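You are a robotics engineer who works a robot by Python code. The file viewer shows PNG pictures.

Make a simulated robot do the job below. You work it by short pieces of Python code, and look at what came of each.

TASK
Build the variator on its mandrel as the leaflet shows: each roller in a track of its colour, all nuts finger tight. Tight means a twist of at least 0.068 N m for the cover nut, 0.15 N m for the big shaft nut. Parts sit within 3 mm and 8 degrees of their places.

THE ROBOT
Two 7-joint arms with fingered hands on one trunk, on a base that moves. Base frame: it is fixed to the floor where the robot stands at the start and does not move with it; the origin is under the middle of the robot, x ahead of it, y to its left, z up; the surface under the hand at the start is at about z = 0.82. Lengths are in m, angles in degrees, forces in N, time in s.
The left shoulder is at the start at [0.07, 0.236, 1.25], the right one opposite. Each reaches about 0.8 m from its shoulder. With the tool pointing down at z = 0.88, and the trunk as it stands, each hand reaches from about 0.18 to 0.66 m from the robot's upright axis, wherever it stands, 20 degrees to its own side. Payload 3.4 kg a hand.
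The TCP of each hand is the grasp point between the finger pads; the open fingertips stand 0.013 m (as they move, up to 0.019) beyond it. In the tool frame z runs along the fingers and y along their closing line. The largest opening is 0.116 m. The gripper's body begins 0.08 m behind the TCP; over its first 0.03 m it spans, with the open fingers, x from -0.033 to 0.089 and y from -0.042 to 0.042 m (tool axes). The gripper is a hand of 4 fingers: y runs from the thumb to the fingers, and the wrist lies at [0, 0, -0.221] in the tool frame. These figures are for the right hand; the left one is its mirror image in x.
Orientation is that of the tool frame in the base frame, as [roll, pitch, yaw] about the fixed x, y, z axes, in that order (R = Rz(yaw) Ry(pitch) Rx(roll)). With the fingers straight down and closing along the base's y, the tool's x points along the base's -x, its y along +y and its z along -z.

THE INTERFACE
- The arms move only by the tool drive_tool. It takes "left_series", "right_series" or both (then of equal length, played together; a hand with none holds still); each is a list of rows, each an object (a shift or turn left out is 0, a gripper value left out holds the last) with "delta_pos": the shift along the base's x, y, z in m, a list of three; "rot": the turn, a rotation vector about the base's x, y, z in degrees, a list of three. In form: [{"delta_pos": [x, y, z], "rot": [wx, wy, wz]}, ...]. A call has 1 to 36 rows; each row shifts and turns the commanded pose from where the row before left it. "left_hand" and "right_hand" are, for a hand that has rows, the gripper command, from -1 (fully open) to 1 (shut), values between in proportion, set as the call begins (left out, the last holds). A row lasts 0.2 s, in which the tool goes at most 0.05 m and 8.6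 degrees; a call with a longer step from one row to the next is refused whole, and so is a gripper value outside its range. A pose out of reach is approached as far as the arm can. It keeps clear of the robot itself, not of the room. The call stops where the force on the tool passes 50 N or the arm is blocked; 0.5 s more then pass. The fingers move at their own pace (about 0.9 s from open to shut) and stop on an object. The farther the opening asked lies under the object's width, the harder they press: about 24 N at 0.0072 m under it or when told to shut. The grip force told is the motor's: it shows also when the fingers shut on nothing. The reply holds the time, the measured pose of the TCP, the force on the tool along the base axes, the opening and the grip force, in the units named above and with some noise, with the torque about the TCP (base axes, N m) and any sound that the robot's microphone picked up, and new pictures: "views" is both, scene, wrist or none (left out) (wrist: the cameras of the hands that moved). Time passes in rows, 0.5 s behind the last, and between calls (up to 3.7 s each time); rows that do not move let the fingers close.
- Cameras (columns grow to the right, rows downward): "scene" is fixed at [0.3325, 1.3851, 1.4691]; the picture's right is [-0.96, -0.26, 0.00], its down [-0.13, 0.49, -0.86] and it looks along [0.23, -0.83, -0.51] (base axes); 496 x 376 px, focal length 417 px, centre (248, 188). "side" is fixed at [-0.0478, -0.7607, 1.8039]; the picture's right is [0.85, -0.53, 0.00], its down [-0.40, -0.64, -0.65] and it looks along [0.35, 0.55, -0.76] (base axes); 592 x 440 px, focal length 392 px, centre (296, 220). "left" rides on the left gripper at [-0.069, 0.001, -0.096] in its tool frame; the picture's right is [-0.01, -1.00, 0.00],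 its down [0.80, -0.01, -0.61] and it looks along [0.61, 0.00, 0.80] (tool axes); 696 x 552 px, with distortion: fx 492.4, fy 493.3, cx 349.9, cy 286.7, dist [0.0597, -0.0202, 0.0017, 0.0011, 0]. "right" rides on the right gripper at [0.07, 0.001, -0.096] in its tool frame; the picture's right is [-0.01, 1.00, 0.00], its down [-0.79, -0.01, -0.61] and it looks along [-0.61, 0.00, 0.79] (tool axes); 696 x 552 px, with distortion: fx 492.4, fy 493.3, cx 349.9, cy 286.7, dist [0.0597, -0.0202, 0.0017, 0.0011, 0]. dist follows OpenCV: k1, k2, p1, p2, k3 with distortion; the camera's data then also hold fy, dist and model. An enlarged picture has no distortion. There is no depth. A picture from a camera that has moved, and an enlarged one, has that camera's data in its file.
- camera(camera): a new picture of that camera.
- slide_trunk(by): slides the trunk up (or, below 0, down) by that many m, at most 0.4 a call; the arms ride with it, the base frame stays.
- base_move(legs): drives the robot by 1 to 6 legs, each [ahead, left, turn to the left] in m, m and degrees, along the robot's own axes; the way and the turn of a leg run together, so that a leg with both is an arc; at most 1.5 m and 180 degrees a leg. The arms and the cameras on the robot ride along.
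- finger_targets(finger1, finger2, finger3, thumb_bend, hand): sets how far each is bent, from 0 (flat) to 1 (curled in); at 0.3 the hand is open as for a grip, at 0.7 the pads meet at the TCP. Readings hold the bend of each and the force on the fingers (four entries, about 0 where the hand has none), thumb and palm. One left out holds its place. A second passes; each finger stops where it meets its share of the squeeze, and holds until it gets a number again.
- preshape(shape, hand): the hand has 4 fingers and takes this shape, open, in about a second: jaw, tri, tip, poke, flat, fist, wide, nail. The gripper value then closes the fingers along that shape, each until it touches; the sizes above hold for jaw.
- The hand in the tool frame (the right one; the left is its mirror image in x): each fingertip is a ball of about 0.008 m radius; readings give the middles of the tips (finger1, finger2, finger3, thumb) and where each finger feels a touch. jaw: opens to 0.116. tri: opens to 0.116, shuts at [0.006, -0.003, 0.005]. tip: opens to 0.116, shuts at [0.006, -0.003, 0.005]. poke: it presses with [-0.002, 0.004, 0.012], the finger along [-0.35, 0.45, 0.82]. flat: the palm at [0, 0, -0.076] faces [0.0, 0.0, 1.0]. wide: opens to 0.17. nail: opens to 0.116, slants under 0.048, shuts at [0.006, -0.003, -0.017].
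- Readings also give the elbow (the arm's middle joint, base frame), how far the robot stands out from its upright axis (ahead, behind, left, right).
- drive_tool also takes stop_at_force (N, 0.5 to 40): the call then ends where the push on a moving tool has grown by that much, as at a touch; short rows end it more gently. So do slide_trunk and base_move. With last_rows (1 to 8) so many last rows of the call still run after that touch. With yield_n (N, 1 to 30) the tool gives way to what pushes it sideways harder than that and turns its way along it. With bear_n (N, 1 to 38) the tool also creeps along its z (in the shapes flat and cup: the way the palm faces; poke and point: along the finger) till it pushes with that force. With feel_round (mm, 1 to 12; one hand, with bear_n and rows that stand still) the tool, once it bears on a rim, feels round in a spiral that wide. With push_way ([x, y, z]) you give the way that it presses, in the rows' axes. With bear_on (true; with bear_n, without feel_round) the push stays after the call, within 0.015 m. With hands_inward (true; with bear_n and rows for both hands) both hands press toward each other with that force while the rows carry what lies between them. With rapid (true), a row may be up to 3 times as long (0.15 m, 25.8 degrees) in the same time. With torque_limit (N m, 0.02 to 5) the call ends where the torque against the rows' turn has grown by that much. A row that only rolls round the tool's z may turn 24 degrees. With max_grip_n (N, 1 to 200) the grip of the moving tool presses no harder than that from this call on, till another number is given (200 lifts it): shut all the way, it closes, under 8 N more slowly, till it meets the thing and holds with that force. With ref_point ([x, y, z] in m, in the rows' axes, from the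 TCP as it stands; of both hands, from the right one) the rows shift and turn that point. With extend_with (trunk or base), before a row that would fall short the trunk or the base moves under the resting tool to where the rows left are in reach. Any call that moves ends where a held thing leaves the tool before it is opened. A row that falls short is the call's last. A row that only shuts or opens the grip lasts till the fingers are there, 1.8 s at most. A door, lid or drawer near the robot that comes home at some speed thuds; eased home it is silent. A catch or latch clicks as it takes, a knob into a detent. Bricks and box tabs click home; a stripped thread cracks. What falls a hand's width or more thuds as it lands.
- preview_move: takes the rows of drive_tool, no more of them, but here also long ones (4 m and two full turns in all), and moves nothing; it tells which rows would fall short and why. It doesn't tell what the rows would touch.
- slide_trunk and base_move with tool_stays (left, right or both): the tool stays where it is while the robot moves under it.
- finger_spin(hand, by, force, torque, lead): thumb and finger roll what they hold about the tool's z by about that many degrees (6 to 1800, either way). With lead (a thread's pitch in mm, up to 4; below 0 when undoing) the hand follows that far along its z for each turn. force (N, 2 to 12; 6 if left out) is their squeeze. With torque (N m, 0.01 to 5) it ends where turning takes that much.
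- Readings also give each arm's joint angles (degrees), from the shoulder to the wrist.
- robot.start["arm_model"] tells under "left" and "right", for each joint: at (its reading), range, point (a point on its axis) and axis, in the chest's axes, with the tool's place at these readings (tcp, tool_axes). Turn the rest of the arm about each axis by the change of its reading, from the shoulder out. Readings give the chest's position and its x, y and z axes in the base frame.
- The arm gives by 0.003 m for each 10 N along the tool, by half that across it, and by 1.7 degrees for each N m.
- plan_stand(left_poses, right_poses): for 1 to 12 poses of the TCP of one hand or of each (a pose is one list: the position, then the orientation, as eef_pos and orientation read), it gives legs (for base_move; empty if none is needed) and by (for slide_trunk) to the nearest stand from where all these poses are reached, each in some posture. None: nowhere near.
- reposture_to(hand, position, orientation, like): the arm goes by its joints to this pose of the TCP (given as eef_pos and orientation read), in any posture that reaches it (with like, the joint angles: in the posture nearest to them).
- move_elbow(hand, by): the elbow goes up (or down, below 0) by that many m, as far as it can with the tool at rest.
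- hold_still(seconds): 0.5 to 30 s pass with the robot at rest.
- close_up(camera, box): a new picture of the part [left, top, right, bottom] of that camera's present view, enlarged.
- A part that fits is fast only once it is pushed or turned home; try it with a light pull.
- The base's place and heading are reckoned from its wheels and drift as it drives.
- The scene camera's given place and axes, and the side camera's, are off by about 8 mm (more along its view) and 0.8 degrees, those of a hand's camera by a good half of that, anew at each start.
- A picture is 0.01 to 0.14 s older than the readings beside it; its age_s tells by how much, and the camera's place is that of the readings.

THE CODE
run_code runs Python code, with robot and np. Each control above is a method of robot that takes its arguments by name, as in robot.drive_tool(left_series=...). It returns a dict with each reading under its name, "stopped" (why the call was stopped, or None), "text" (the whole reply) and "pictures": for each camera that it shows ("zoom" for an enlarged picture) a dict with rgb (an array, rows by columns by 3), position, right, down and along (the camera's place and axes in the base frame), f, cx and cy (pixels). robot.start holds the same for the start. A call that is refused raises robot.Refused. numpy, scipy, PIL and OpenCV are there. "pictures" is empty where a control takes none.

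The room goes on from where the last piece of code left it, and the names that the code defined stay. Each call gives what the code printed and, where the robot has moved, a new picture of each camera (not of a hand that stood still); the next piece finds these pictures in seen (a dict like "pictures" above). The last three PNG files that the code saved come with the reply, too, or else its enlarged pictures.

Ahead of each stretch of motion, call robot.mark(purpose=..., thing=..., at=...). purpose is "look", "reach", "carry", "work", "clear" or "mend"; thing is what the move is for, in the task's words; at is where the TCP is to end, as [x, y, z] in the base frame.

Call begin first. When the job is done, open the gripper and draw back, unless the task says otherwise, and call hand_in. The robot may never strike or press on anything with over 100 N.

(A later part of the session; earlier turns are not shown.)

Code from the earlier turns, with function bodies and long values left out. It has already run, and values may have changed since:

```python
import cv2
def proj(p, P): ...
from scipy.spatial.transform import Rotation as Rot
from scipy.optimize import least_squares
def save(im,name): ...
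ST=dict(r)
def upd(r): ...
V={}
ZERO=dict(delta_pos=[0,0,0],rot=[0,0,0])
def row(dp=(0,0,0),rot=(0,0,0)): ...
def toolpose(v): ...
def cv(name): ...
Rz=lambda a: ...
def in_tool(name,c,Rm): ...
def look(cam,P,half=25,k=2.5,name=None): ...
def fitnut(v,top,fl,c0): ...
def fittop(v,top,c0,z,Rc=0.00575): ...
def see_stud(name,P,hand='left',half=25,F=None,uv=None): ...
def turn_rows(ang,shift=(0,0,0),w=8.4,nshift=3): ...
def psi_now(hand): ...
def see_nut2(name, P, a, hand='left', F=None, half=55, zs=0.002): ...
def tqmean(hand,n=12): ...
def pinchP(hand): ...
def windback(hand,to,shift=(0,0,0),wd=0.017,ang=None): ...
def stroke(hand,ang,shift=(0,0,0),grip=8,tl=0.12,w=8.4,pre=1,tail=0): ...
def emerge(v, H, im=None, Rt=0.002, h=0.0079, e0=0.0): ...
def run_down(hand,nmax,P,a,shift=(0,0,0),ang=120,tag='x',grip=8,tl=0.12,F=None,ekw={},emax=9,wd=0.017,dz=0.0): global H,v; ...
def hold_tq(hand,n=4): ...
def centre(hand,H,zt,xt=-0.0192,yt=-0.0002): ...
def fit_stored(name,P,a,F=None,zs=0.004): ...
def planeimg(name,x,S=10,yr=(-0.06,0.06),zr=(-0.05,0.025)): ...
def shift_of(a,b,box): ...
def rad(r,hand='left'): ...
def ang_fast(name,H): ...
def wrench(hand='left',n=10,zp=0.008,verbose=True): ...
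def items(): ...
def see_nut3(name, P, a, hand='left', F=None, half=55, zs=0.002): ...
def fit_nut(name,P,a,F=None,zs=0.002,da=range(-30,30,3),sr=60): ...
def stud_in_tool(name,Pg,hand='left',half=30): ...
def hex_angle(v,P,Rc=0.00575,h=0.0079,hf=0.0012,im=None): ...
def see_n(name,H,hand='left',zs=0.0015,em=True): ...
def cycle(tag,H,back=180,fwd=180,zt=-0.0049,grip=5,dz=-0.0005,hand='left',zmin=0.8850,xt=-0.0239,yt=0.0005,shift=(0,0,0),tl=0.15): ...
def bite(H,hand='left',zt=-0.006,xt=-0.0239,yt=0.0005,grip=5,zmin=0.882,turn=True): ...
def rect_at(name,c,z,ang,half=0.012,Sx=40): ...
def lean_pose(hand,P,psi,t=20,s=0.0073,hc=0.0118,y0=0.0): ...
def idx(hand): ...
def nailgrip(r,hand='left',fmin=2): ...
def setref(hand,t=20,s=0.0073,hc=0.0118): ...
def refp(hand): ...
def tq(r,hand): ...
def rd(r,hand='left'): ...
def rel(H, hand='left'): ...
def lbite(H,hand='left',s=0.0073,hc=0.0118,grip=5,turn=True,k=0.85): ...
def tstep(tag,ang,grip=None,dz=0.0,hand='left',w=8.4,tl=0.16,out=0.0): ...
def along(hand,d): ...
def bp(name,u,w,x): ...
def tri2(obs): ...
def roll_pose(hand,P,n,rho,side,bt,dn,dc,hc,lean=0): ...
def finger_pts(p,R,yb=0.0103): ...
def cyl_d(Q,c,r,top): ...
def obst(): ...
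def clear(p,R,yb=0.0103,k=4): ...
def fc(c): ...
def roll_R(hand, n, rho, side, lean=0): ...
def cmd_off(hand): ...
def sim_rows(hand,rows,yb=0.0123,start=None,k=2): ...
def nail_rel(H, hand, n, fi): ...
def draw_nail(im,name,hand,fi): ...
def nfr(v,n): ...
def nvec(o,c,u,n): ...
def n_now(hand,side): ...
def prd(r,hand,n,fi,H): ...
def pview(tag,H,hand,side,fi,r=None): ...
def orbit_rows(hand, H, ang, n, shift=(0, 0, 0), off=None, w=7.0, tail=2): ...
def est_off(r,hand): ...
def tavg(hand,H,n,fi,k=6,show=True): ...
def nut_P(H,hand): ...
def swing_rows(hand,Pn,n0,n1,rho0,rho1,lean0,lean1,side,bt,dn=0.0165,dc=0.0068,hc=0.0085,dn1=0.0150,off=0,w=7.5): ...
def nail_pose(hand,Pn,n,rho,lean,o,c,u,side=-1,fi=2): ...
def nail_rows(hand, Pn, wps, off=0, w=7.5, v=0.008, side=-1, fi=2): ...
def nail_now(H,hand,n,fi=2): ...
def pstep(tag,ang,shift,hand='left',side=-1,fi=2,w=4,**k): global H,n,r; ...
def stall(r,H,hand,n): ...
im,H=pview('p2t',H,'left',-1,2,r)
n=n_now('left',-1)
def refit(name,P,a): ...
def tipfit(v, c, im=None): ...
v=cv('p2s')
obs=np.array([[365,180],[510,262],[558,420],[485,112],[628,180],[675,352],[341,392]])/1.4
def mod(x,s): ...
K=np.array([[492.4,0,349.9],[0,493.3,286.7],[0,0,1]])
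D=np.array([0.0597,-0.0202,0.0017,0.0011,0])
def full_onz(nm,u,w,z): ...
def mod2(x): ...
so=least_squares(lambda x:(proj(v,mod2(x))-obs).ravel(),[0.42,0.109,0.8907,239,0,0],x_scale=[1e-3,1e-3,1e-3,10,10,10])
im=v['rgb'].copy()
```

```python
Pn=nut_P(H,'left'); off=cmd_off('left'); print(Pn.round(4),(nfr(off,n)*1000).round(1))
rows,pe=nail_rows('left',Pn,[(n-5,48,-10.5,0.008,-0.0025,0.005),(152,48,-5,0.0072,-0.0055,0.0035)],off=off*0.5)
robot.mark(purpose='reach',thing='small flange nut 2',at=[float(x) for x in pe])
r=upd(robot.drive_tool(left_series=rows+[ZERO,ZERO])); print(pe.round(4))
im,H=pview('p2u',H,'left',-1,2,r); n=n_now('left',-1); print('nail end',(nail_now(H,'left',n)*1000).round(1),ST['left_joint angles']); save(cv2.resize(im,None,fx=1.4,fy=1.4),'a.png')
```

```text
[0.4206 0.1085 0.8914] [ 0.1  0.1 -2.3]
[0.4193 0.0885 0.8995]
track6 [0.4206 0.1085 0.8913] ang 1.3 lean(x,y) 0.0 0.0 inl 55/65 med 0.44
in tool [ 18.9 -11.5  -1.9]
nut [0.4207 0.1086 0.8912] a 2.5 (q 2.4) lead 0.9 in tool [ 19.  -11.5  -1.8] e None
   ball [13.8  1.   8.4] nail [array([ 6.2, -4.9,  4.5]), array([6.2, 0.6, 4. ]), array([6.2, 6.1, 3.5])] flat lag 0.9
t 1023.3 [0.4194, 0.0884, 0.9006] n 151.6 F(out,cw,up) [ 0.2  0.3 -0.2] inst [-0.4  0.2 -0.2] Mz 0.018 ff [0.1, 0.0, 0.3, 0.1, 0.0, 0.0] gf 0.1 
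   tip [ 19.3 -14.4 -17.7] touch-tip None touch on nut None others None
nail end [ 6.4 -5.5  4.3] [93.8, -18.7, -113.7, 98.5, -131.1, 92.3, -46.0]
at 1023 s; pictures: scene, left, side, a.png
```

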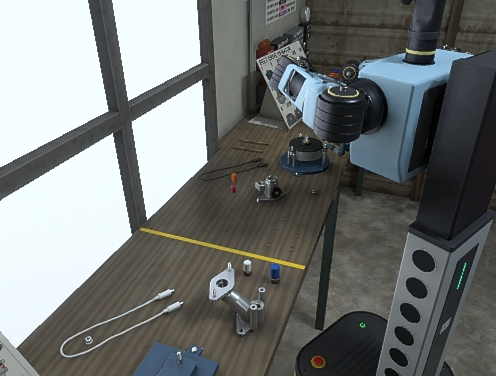

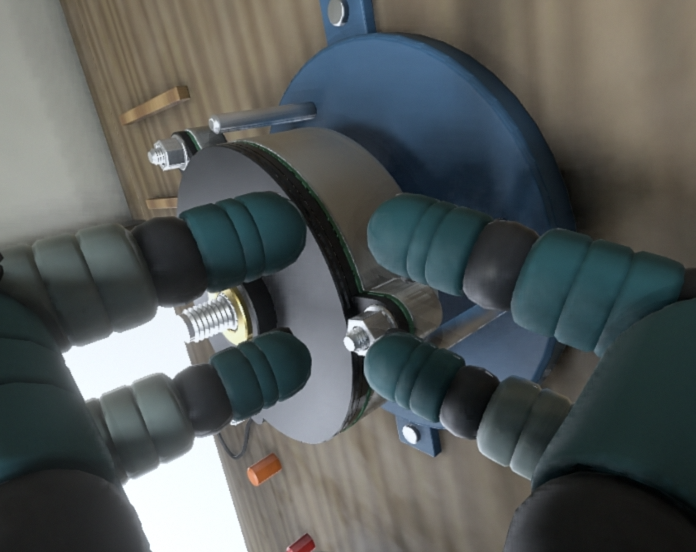

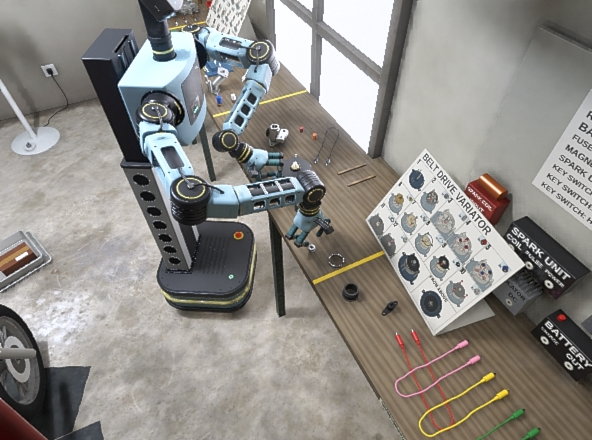

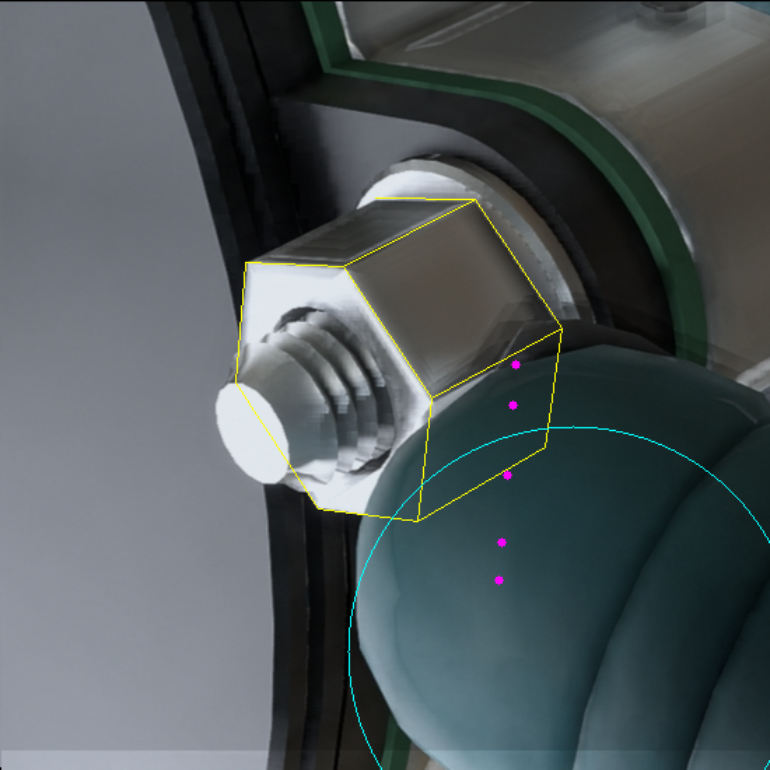

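```python
robot.mark(purpose='work',thing='small flange nut 2',at=[0.427,0.091,0.899])
r=upd(robot.drive_tool(left_series=[row(nvec(-0.002,0,-0.0018,n)),row(nvec(-0.003,0,-0.0005,n)),row(nvec(-0.003,0,-0.0003,n)),ZERO,ZERO]))
im,H=pview('p2v',H,'left',-1,2,r); print('nail end',(nail_now(H,'left',n)*1000).round(1)); save(cv2.resize(im,None,fx=1.4,fy=1.4),'a.png')
```

```text
track6 [0.421  0.1092 0.8905] ang 1.1 lean(x,y) 0.0 0.0 inl 54/60 med 0.47
in tool [ 18.3 -11.3  -4.7]
nut [0.4212 0.1092 0.8904] a 2.0 (q 2.2) lead 0.3 in tool [ 18.4 -11.3  -4.5] e None
   ball [12.6  1.6  7.3] nail [array([ 5. , -4.3,  3.4]), array([5.1, 1.2, 2.9]), array([5.1, 6.7, 2.4])] flat lag 0.3
t 1024.6 [0.4214, 0.0888, 0.8971] n 151.7 F(out,cw,up) [10.   0.4  1.4] inst [10.4 -0.1  1.7] Mz 0.033 ff [0.0, 0.0, 10.5, 0.0, 0.0, 0.1] gf 0.0 
   tip [ 19.4 -14.3 -18.9] touch-tip [-0.2  1.3  8.9] touch on nut [5.2 1.  2.4] others []
nail end [ 4.4 -5.1  2.3]
at 1025 s; pictures: scene, left, side, a.png
```

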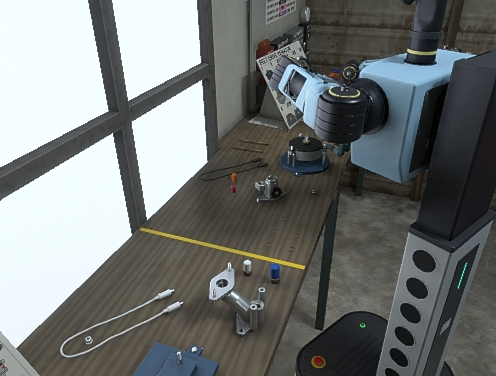

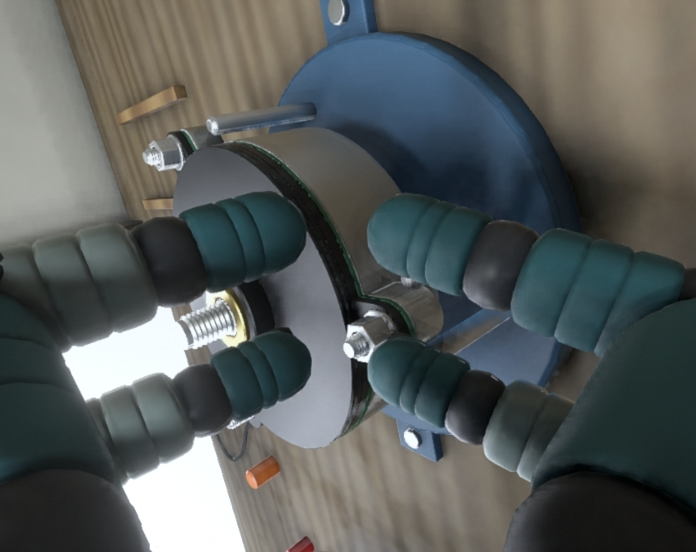

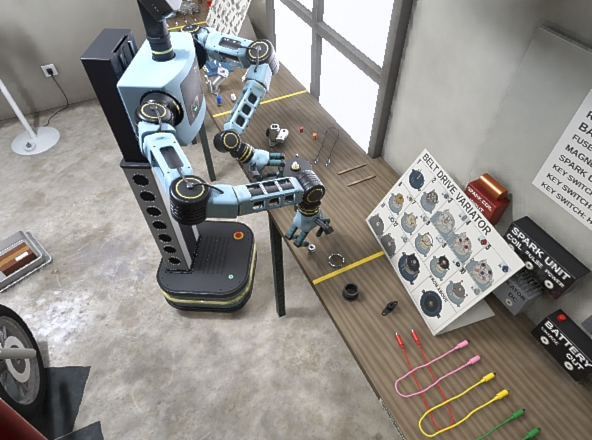

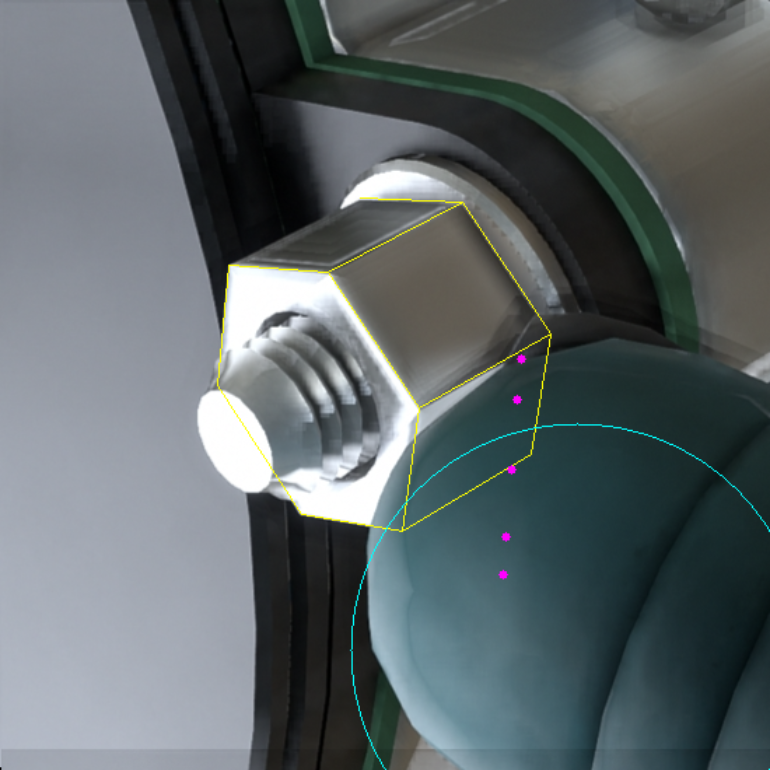

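```python
r=upd(robot.drive_tool(left_series=[row(nvec(-0.002,0.0035,-0.0003,n))]))
im,H=pview('p2w',H,'left',-1,2,r); print('nail end',(nail_now(H,'left',n)*1000).round(1)); save(cv2.resize(im,None,fx=1.4,fy=1.4),'a.png')
```

```text
track6 [0.421  0.1087 0.891 ] ang 2.1 lean(x,y) 0.0 0.0 inl 59/61 med 0.59
in tool [ 17.9 -10.8  -3.8]
nut [0.421  0.1087 0.891 ] a 2.5 (q 2.2) lead 0.6 in tool [ 17.9 -10.8  -3.8] e None
   ball [12.5  2.1  7. ] nail [array([ 4.9, -3.7,  3. ]), array([4.9, 1.7, 2.6]), array([4.9, 7.2, 2.1])] flat lag 0.6
t 1025.2 [0.4211, 0.0886, 0.8978] n 151.9 F(out,cw,up) [15.2 -3.9  2.2] inst [15.2 -3.9  2.2] Mz -0.002 ff [0.0, 0.0, 14.9, 0.1, 0.1, 0.0] gf 0.1 
   tip [ 19.4 -13.9 -17.9] touch-tip [-0.9  1.2  9. ] touch on nut [5.  0.8 1.9] others []
nail end [ 5.3 -4.5  2.4]
at 1025 s; pictures: scene, side, a.png
```

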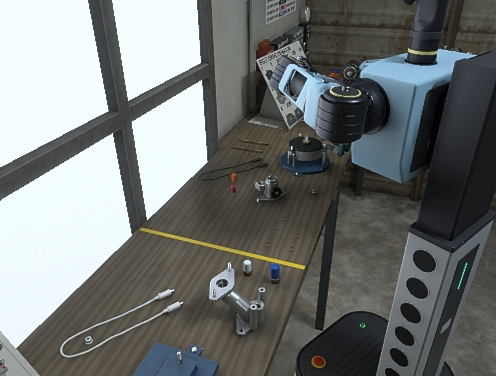

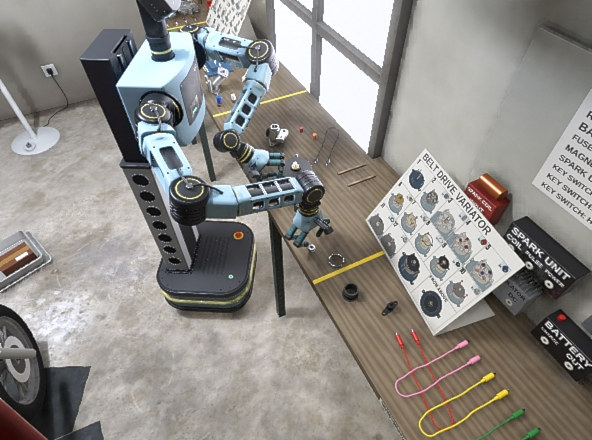

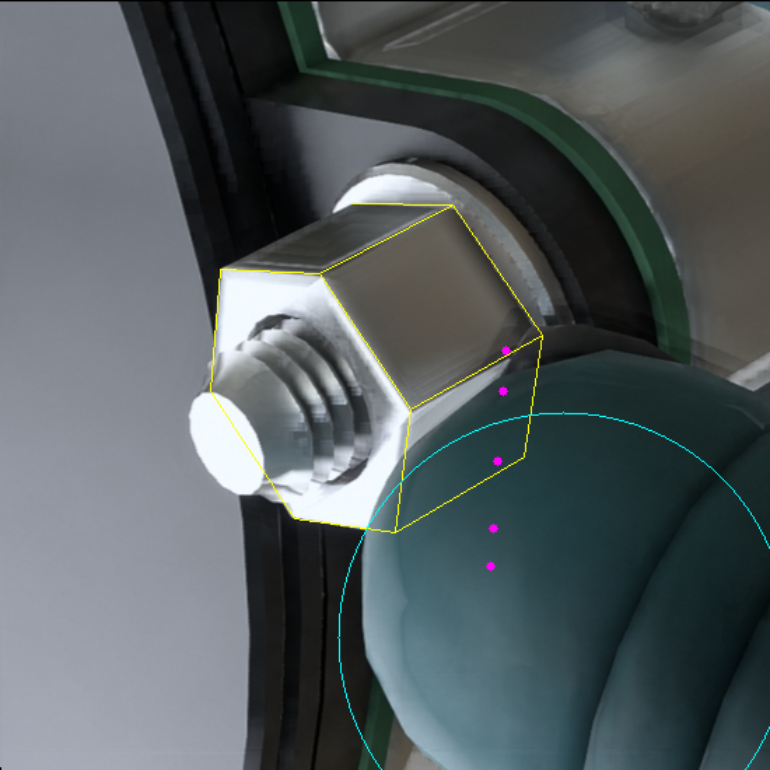

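```python
def pstep(tag,ang,shift,hand='left',side=-1,fi=2,w=4,k=0.00050,**kw):
    global H,n,r
    F=np.array(r.get(hand+'_mean force',r[hand+'_contact_force']))
    rows=orbit_rows(hand,H,ang,n,shift=np.array(shift)/1000,off=-k*F,w=w)
    r=upd(robot.drive_tool(**{hand+'_series':rows},**kw))
    im,H=pview(tag,H,hand,side,fi,r); n=n_now(hand,side); print('   nail end',(nail_now(H,hand,n,fi)*1000).round(1),ST[hand+'_joint angles'],'w',ST[hand+'_width']); stall(r,H,hand,n); return im
print((nfr(cmd_off('left'),n)*1000).round(1))
im=pstep('p2x',12,(0,0,0),w=4); save(cv2.resize(im,None,fx=1.4,fy=1.4),'a.png')
```

```text
[-7.4  1.9 -2.7]
track6 [0.421  0.1086 0.8908] ang -9.8 lean(x,y) 0.0 0.0 inl 53/63 med 0.33
in tool [ 17.2 -10.5  -3.1]
nut [0.421  0.1085 0.8909] a 51.0 (q 2.2) lead 1.0 in tool [ 17.1 -10.5  -3.2] e None
   ball [13.3  2.3  5.3] nail [array([ 5.7, -3.5,  1.4]), array([5.7, 1.9, 0.9]), array([5.7, 7.4, 0.4])] flat lag 1.0
t 1026.3 [0.4166, 0.09, 0.8978] n 140.0 F(out,cw,up) [17.1 -4.9  2.7] inst [17.6 -3.6  1.2] Mz 0.004 ff [0.0, 0.0, 16.7, 0.0, 0.1, 0.0] gf 0.1 
   tip [ 19.  -15.3 -16.7] touch-tip [-0.8  3.2  8.4] touch on nut [4.9 1.2 2.1] others []
   nail end [ 6.  -3.7  2.5] [96.9, -13.6, -116.0, 106.0, -136.0, 83.7, -50.3] w 0.0119
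   force 17.7 N heading 156.0, flat 141.0, twist if at the corner 0.072
at 1026 s; pictures: scene, left, side, a.png
```

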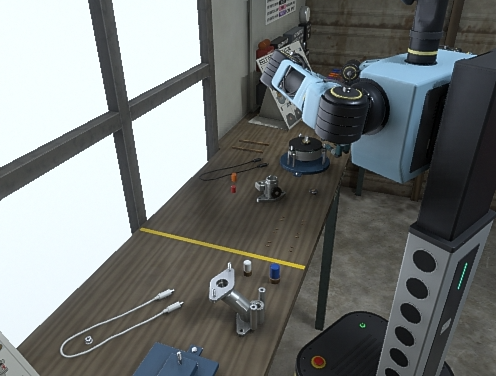

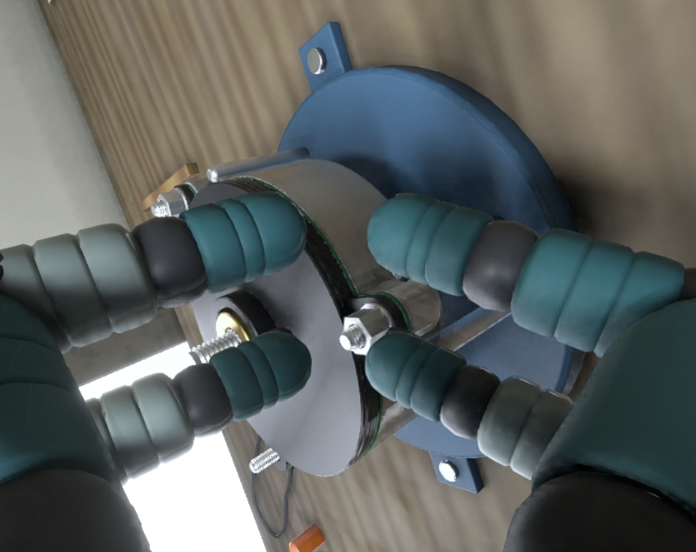

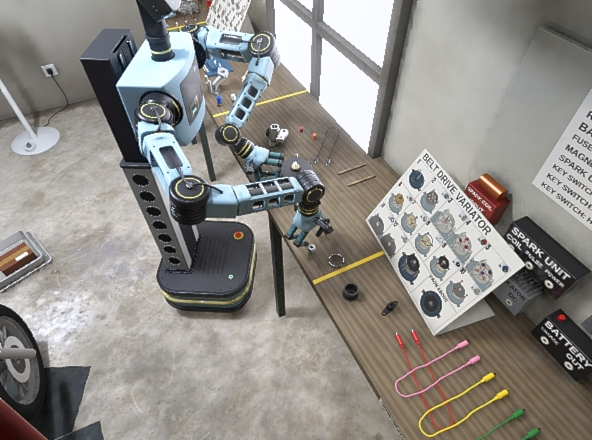

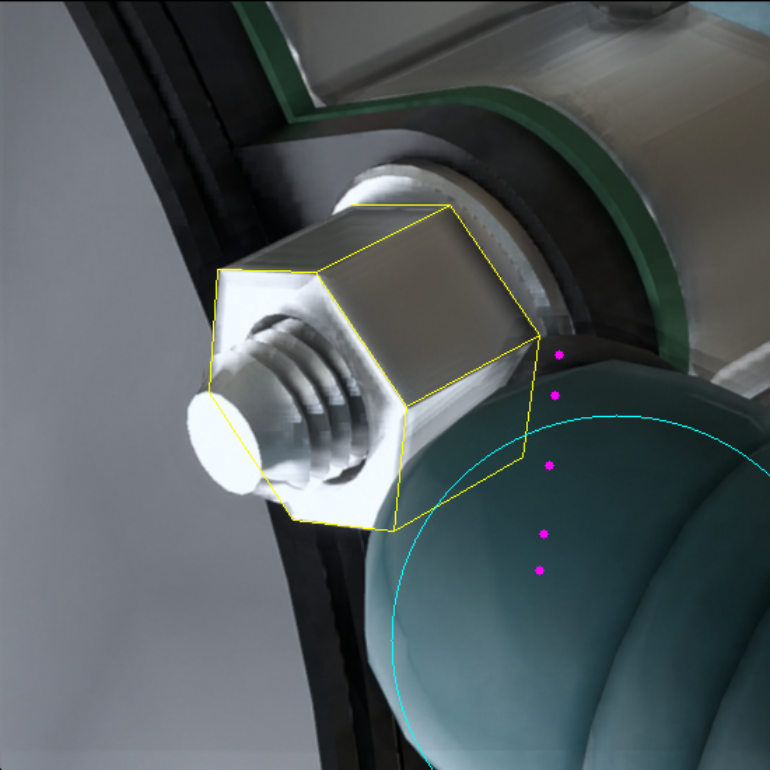

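```python
im=pstep('p2y',20,(-0.5,0,0),w=5); save(cv2.resize(im,None,fx=1.4,fy=1.4),'a.png')
```

```text
track6 [0.4213 0.1091 0.8915] ang 31.9 lean(x,y) 0.0 0.0 inl 61/64 med 0.47
in tool [ 15.5 -12.6  -6.2]
nut [0.4213 0.1091 0.8915] a 31.5 (q 2.5) lead 1.3 in tool [ 15.5 -12.6  -6.2] e None
   ball [12.2  4.7  5.7] nail [array([ 4.7, -1.2,  1.7]), array([4.7, 4.3, 1.2]), array([4.7, 9.8, 0.8])] flat lag 1.3
t 1027.8 [0.4138, 0.09, 0.8975] n 120.2 F(out,cw,up) [14.6 -0.9  2.6] inst [10.2  0.5  0.7] Mz 0.053 ff [0.0, 0.1, 3.5, 0.0, 0.0, 0.0] gf 0.1 
   tip [ 19.7 -16.3 -19.3] touch-tip [-2.4  1.2  8.9] touch on nut [4.8 1.8 0.8] others []
   nail end [ 2.4 -2.2  1.9] [101.7, -5.4, -120.2, 115.1, -145.7, 67.7, -58.3] w 0.0131
   force 14.6 N heading 123.7, flat 121.5, twist if at the corner 0.045
at 1029 s; pictures: scene, left, side, a.png
```

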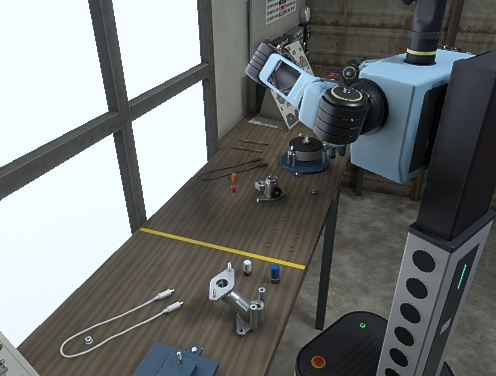

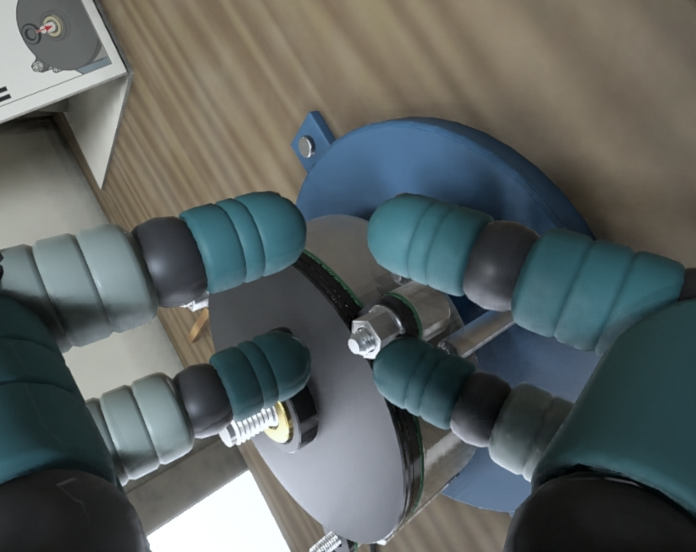

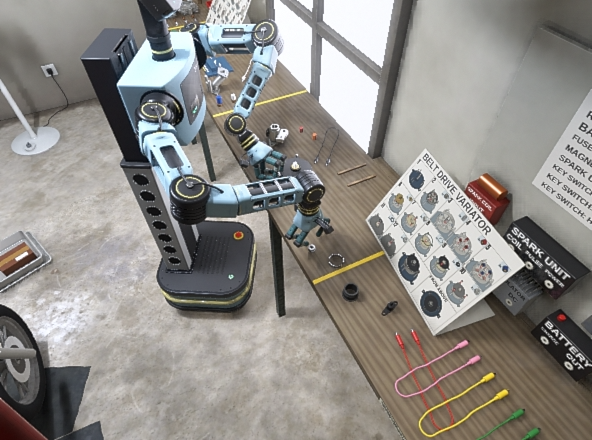

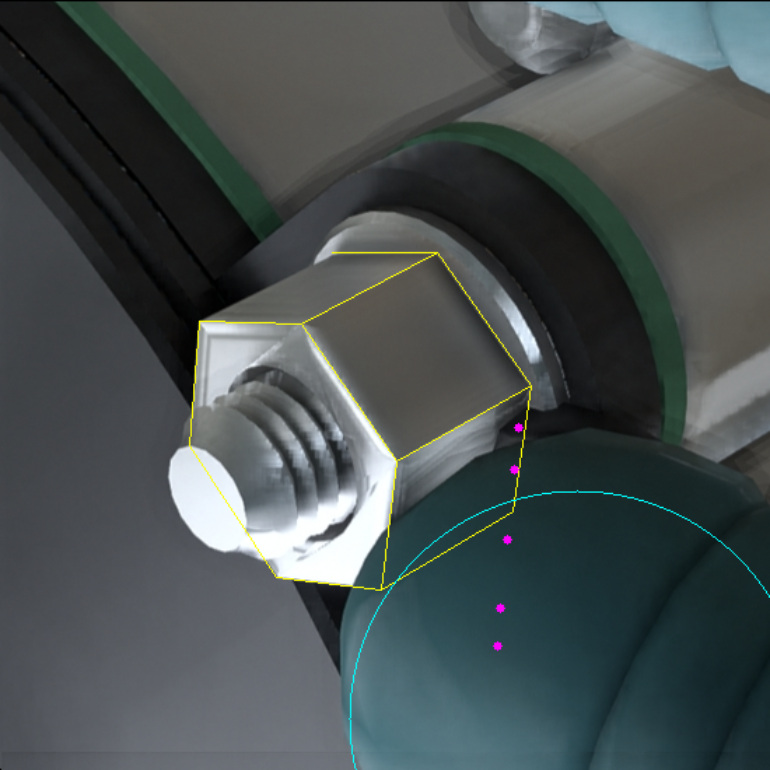

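```python
off=cmd_off('left'); print('cmd off',(nfr(off,n)*1000).round(1))
Pn=np.array([0.4210,0.1086,0.8909])
rows,pe=nail_rows('left',Pn,[(n,48,-5,0.0035,-0.002,0.0025),(n,48,-5,0.0095,-0.002,0.004),(180.5,47,-15,0.0085,-0.0065,0.005)],off=off)
print(robot.preview_move(left_series=rows)['text'][:100])
robot.mark(purpose='reach',thing='small flange nut 2',at=[float(x) for x in pe])
r=upd(robot.drive_tool(left_series=rows+[ZERO,ZERO])); print(pe.round(4)); H['P']=Pn.copy()
im,H=pview('p2z',H,'left',-1,2,r); n=n_now('left',-1); print('nail end',(nail_now(H,'left',n)*1000).round(1),ST['left_joint angles']); print(tipfit(cv('p2z'),H['P'],im)); save(cv2.resize(im,None,fx=1.4,fy=1.4),'a.png')
```

```text
cmd off [-6.3 -0.5 -2.2]
every row is in reach
left fingertips at the last pose, as now bent (base frame): [[0.425, 0.078, 0.
[0.4281 0.0902 0.9024]
track6 [0.4217 0.1093 0.8908] ang 31.4 lean(x,y) 0.0 0.0 inl 62/71 med 0.53
in tool [ 19.9 -10.    1.4]
nut [0.4218 0.1093 0.8907] a 32.0 (q 2.5) lead 1.9 in tool [ 19.9 -10.    1.4] e None
   ball [15.4  1.4  9.2] nail [array([ 7.9, -5.1,  6.2]), array([7.9, 0.2, 4.8]), array([7.9, 5.5, 3.4])] flat lag 1.9
t 1036.2 [0.4264, 0.0925, 0.9031] n 180.1 F(out,cw,up) [-0.6 -0.5  0.2] inst [-0.4  0.2  0.4] Mz -0.002 ff [0.1, 0.0, 0.0, 0.0, 0.1, 0.1] gf 0.2 
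   tip [ 18.9 -13.7 -16.2] touch-tip None touch on nut None others None
nail end [ 9.7 -5.2  6.6] [79.1, -22.8, -106.2, 83.5, -136.8, 109.5, -31.9]
(np.float32(25.0), np.float64(0.0038800000000000024), 0.0019, 0)
at 1036 s; pictures: scene, left, side, a.png
```

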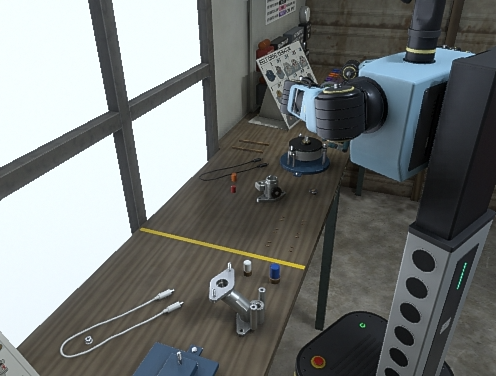

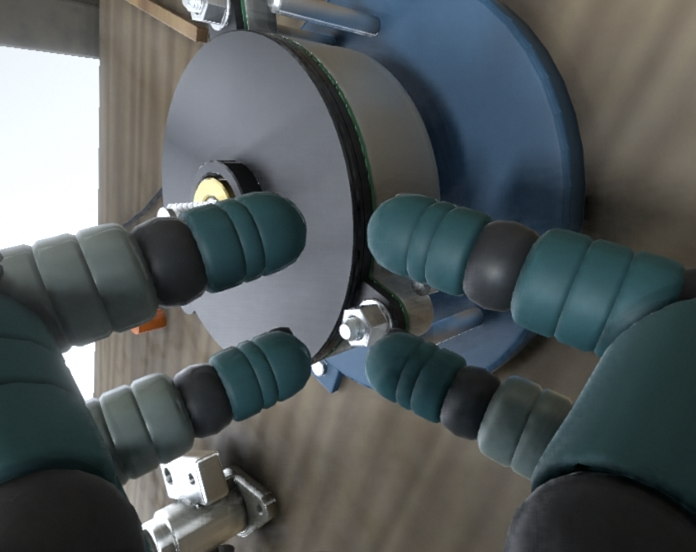

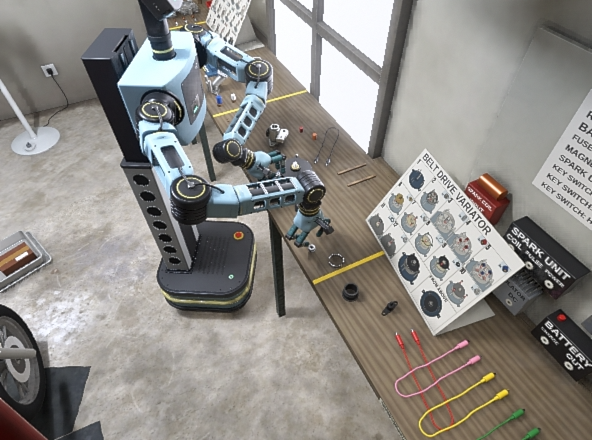

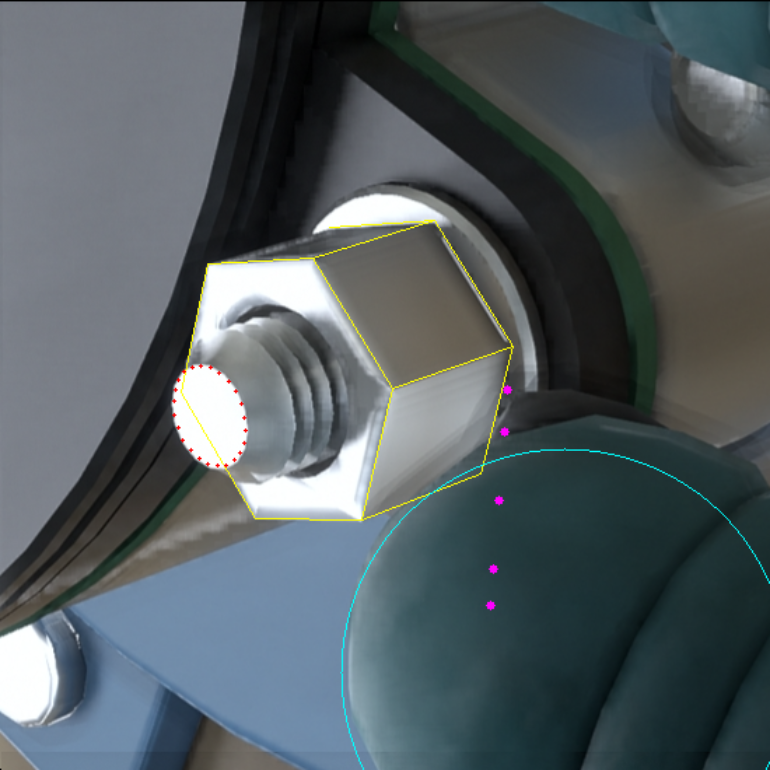

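```python
robot.mark(purpose='work',thing='small flange nut 2',at=[0.434,0.092,0.899])
r=upd(robot.drive_tool(left_series=[row(nvec(-0.003,-0.0012,-0.0022,n)),row(nvec(-0.004,0,-0.0005,n)),row(nvec(-0.005,0,-0.0005,n)),ZERO,ZERO]))
im,H=pview('p3a',H,'left',-1,2,r); n=n_now('left',-1); print('nail end',(nail_now(H,'left',n)*1000).round(1)); save(cv2.resize(im,None,fx=1.4,fy=1.4),'a.png')
```

```text
track6 [0.4225 0.1081 0.8911] ang 30.6 lean(x,y) 0.0 0.0 inl 45/59 med 0.75
in tool [ 20.5 -11.2  -4.8]
nut [0.4225 0.1081 0.8911] a 32.0 (q 2.4) lead 1.8 in tool [ 20.6 -11.3  -4.7] e None
   ball [12.4 -0.1  7.2] nail [array([ 4.8, -6.6,  4.2]), array([ 4.8, -1.3,  2.8]), array([4.8, 4. , 1.4])] flat lag 1.8
t 1037.4 [0.433, 0.0895, 0.901] n 180.2 F(out,cw,up) [12.1  1.3  2. ] inst [13.7  1.9  1.6] Mz 0.018 ff [0.0, 0.0, 13.8, 0.0, 0.0, 0.0] gf 0.1 
   tip [ 18.6 -14.6 -18.5] touch-tip [2.4 2.4 8.7] touch on nut [4.4 1.1 2.5] others []
nail end [ 4.3 -6.6  3.6]
at 1037 s; pictures: scene, left, side, a.png
```

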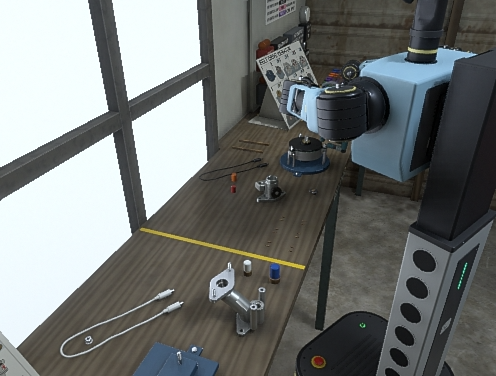

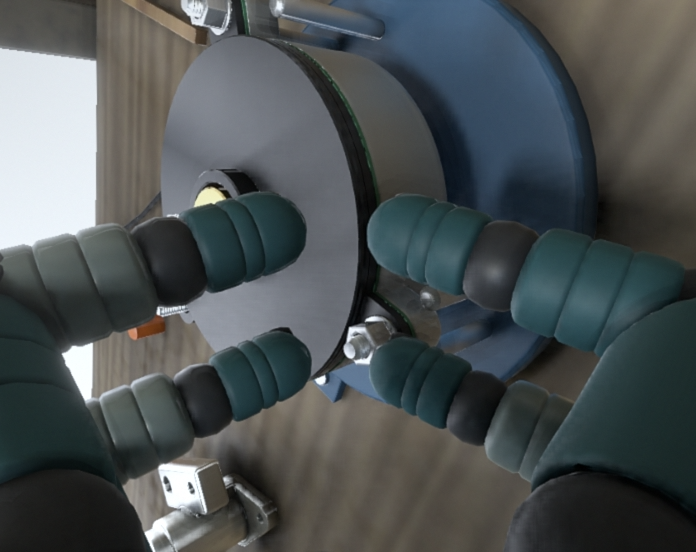

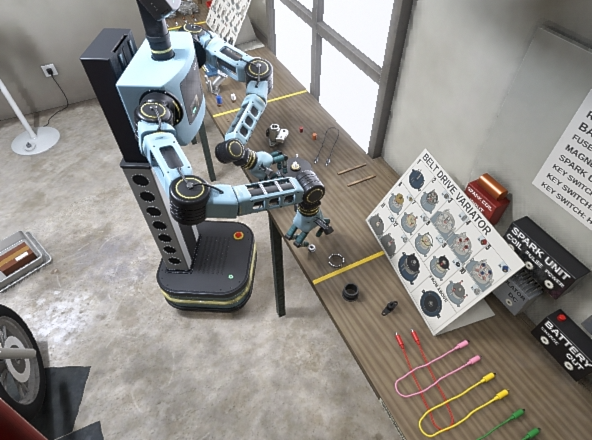

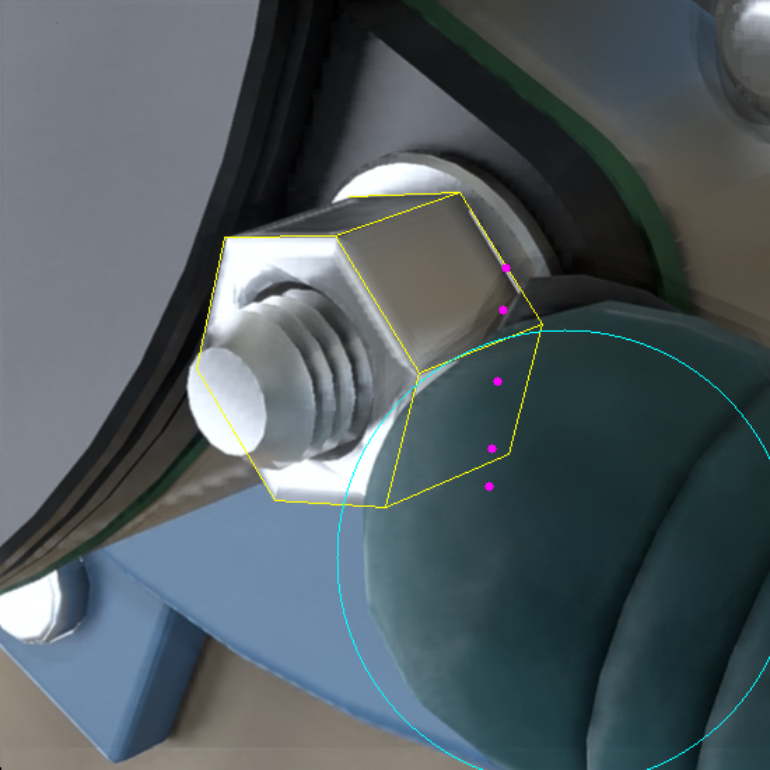

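```python
im=pstep('p3b',20,(-2,3,-0.3),w=5); save(cv2.resize(im,None,fx=1.4,fy=1.4),'a.png')
```

```text
track6 [0.422  0.1102 0.8902] ang 25.1 lean(x,y) 0.0 0.0 inl 39/54 med 0.54
in tool [ 21.7 -13.1  -6.8]
nut [0.4219 0.1102 0.8903] a 24.0 (q 2.9) lead 13.2 in tool [ 21.6 -13.1  -6.9] e None
   ball [10.6 -1.   6.6] nail [array([ 3.1, -7.5,  3.6]), array([ 3.1, -2.2,  2.2]), array([3.1, 3.1, 0.8])] flat lag 13.2
t 1038.7 [0.4279, 0.0865, 0.9007] n 160.8 F(out,cw,up) [14.  -7.6  4.2] inst [ 17.3 -10.5   5.7] Mz -0.116 ff [0.1, 0.1, 3.7, 0.1, 0.1, 0.0] gf 0.0 
   tip [ 18.9 -15.9 -18.8] touch-tip [ 1.4 -0.4  8.1] touch on nut [ 5.  -1.2  0.6] others []
   nail end [ 1.5 -7.7  3.8] [84.7, -13.6, -109.5, 98.8, -141.0, 97.2, -39.1] w 0.0128
   force 15.9 N heading 189.3, flat 174.0, twist if at the corner 0.065
at 1040 s; pictures: scene, left, side, a.png
```

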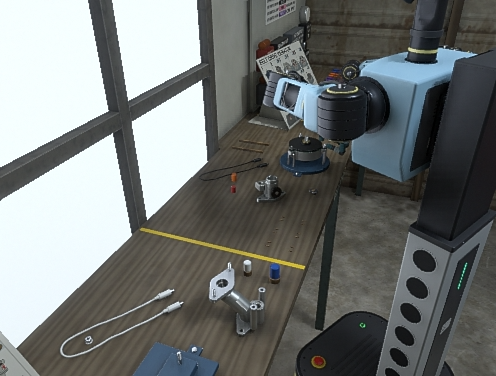

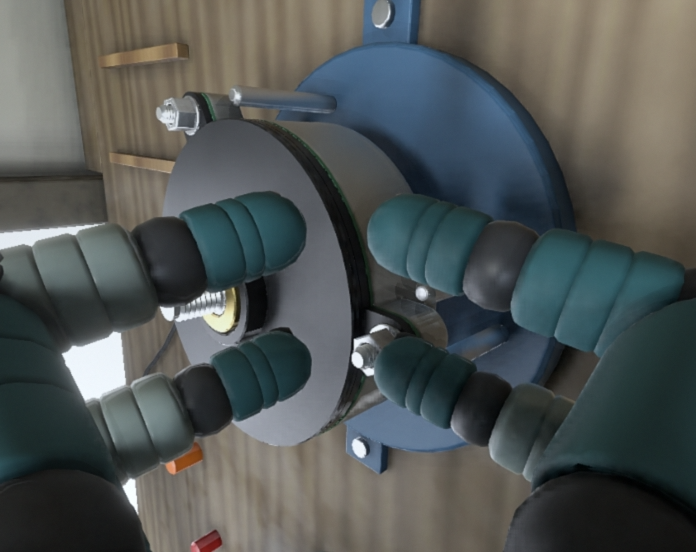

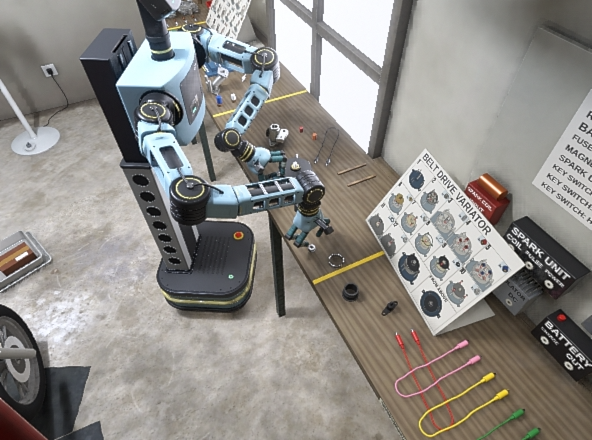

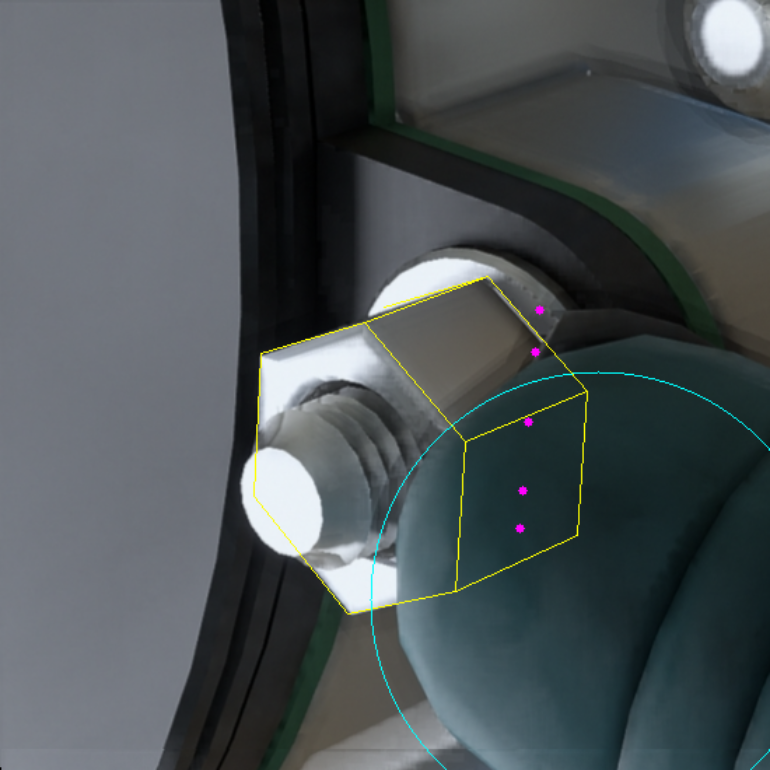

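```python
F0=np.array(r['left_mean force']); print((nfr(cmd_off('left'),n)*1000).round(1))
# turn back 8 deg about the nut, keeping the heading of the push, then press harder
im=pstep('p3c',-8,(-2.5,3.0,0.8),w=4); save(cv2.resize(im,None,fx=1.4,fy=1.4),'a.png')
```

```text
[-6.4  2.  -2.2]
track6 [0.4193 0.1068 0.8893] ang 22.1 lean(x,y) 0.0 0.0 inl 30/37 med 0.63
in tool [ 11.9 -21.   -7.7]
nut [0.4195 0.1069 0.8891] a 23.5 (q 1.5) lead 5.2 in tool [ 12.1 -21.1  -7.5] e None
   ball [ 5.7 10.1  8.7] nail [array([-1.8,  3.6,  5.7]), array([-1.8,  8.9,  4.3]), array([-1.8, 14.3,  2.9])] flat lag 5.2
t 1045.0 [0.4346, 0.0931, 0.9029] n 168.3 F(out,cw,up) [14.9 -4.2  3. ] inst [14.6 -0.7  1.3] Mz -0.114 ff [0.0, 0.0, 0.0, 0.0, 0.1, 0.1] gf 0.1 
   tip [ 19.6 -16.9 -19.1] touch-tip None touch on nut None others None
   nail end [-4.4  2.9  6.6] [83.3, -15.5, -108.4, 94.9, -138.7, 101.8, -35.9] w 0.0128
   force 15.4 N heading 184.0, flat 173.5, twist if at the corner 0.058
at 1046 s; pictures: scene, left, side, a.png
```

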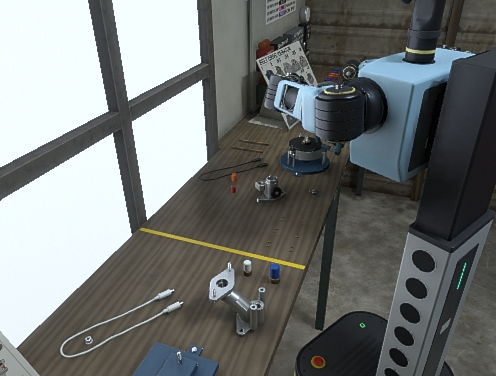

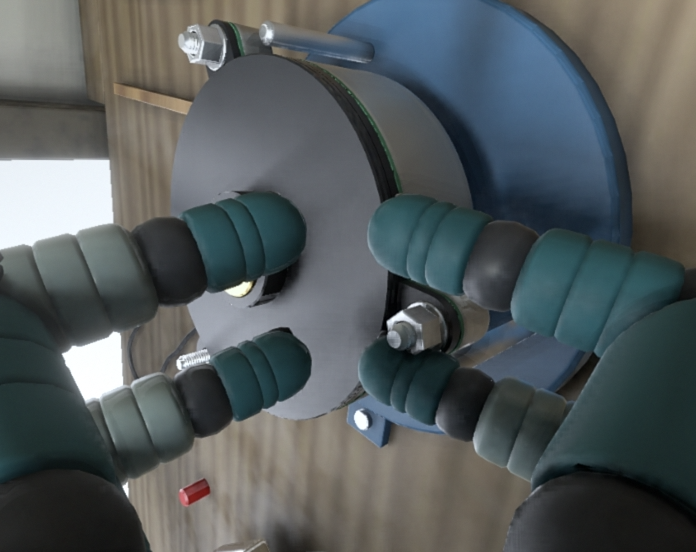

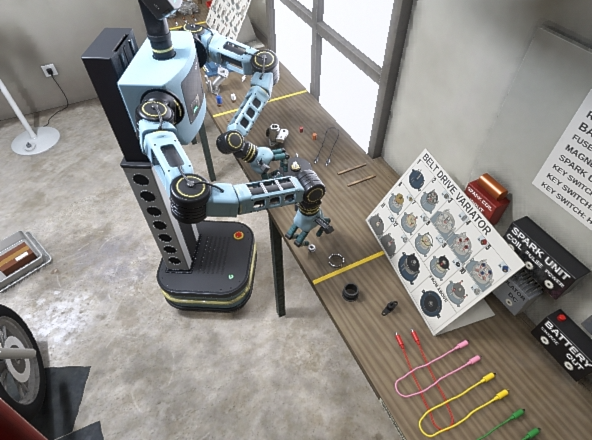

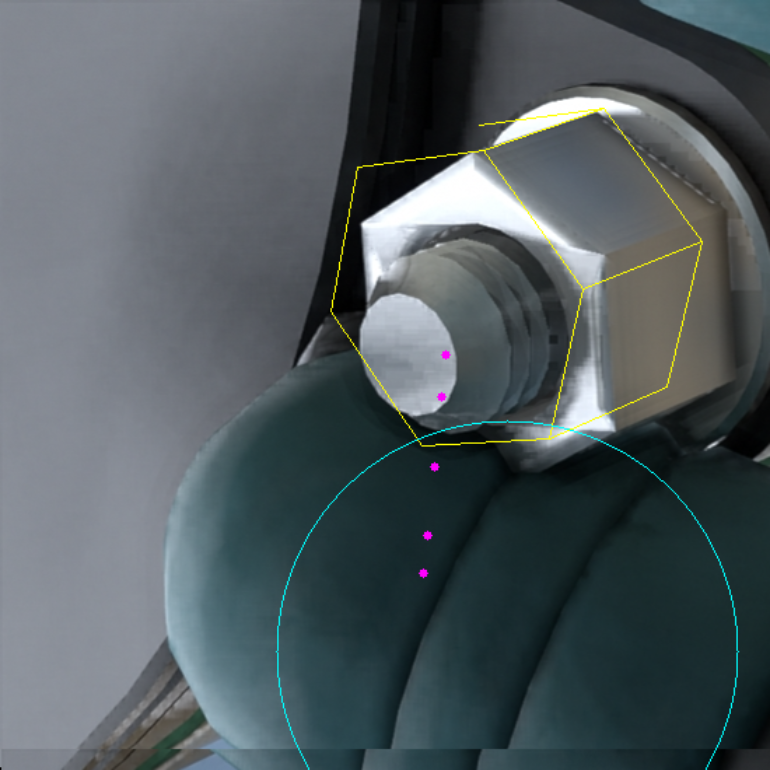

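```python
r=upd(robot.hold_still(seconds=0.5)); print(r['text'].split('right_eef')[0])
H['P']=np.array([0.4215,0.109,0.8908]); im,H=pview('p3d',H,'left',-1,2,r); n=n_now('left',-1); print('nail end',(nail_now(H,'left',n)*1000).round(1)); save(cv2.resize(im,None,fx=1.4,fy=1.4),'a.png')
```

```text
t: 1047.4
left_eef_pos: [0.4427, 0.0962, 0.8994]
left_orientation: [132.5, 14.8, 77.6]
left_contact_force: [2.1, 9.3, -1.2]
left_mean force: [1.72, 10.74, -1.15]
left_moment: [-0.13, -0.03, -0.31]
left_width: 0.0118
left_gripper_force: 0.0
left_shape: nail
left_bend: [0.71, 0.71, 0.72, 0.48]
left_finger forces: [0.0, 0.0, 0.8, 0.0, 0.0, 0.0]
left_fingertips: [[-0.0185, 0.0142, -0.0172], [0.019, 0.0142, -0.0179], [0.0185, -0.0125, -0.0188], [-0.0197, -0.0131, -0.0176]]
left_touch: [-, -, [0.0162, -0.0185, -0.015], -]
left_joint angles: [83.5, -15.1, -109.2, 95.3, -139.2, 101.4, -36.3]
left_elbow: [0.5165, 0.3497, 1.1371]

track6 [0.422  0.1083 0.8907] ang 46.2 lean(x,y) 0.0 0.0 inl 39/52 med 0.63
in tool [  9.3 -20.9 -12.4]
nut [0.4221 0.1084 0.8906] a 45.5 (q 2.9) lead 27.9 in tool [  9.4 -21.  -12.3] e None
   ball [-0.9 11.5  8. ] nail [array([-8.5,  5. ,  5. ]), array([-8.5, 10.3,  3.6]), array([-8.5, 15.7,  2.2])] flat lag 27.9
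t 1047.4 [0.4427, 0.0962, 0.8994] n 167.6 F(out,cw,up) [ 0.6 10.9 -1.2] inst [-0.1  9.5 -1.2] Mz -0.088 ff [0.0, 0.0, 0.8, 0.0, 0.0, 0.0] gf 0.0 
   tip [ 18.5 -12.5 -18.8] touch-tip [-2.3 -6.   3.8] touch on nut [0.3 7.5 1.8] others []
nail end [-7.8  4.6  2.7]
at 1048 s; pictures: scene, side, a.png
```

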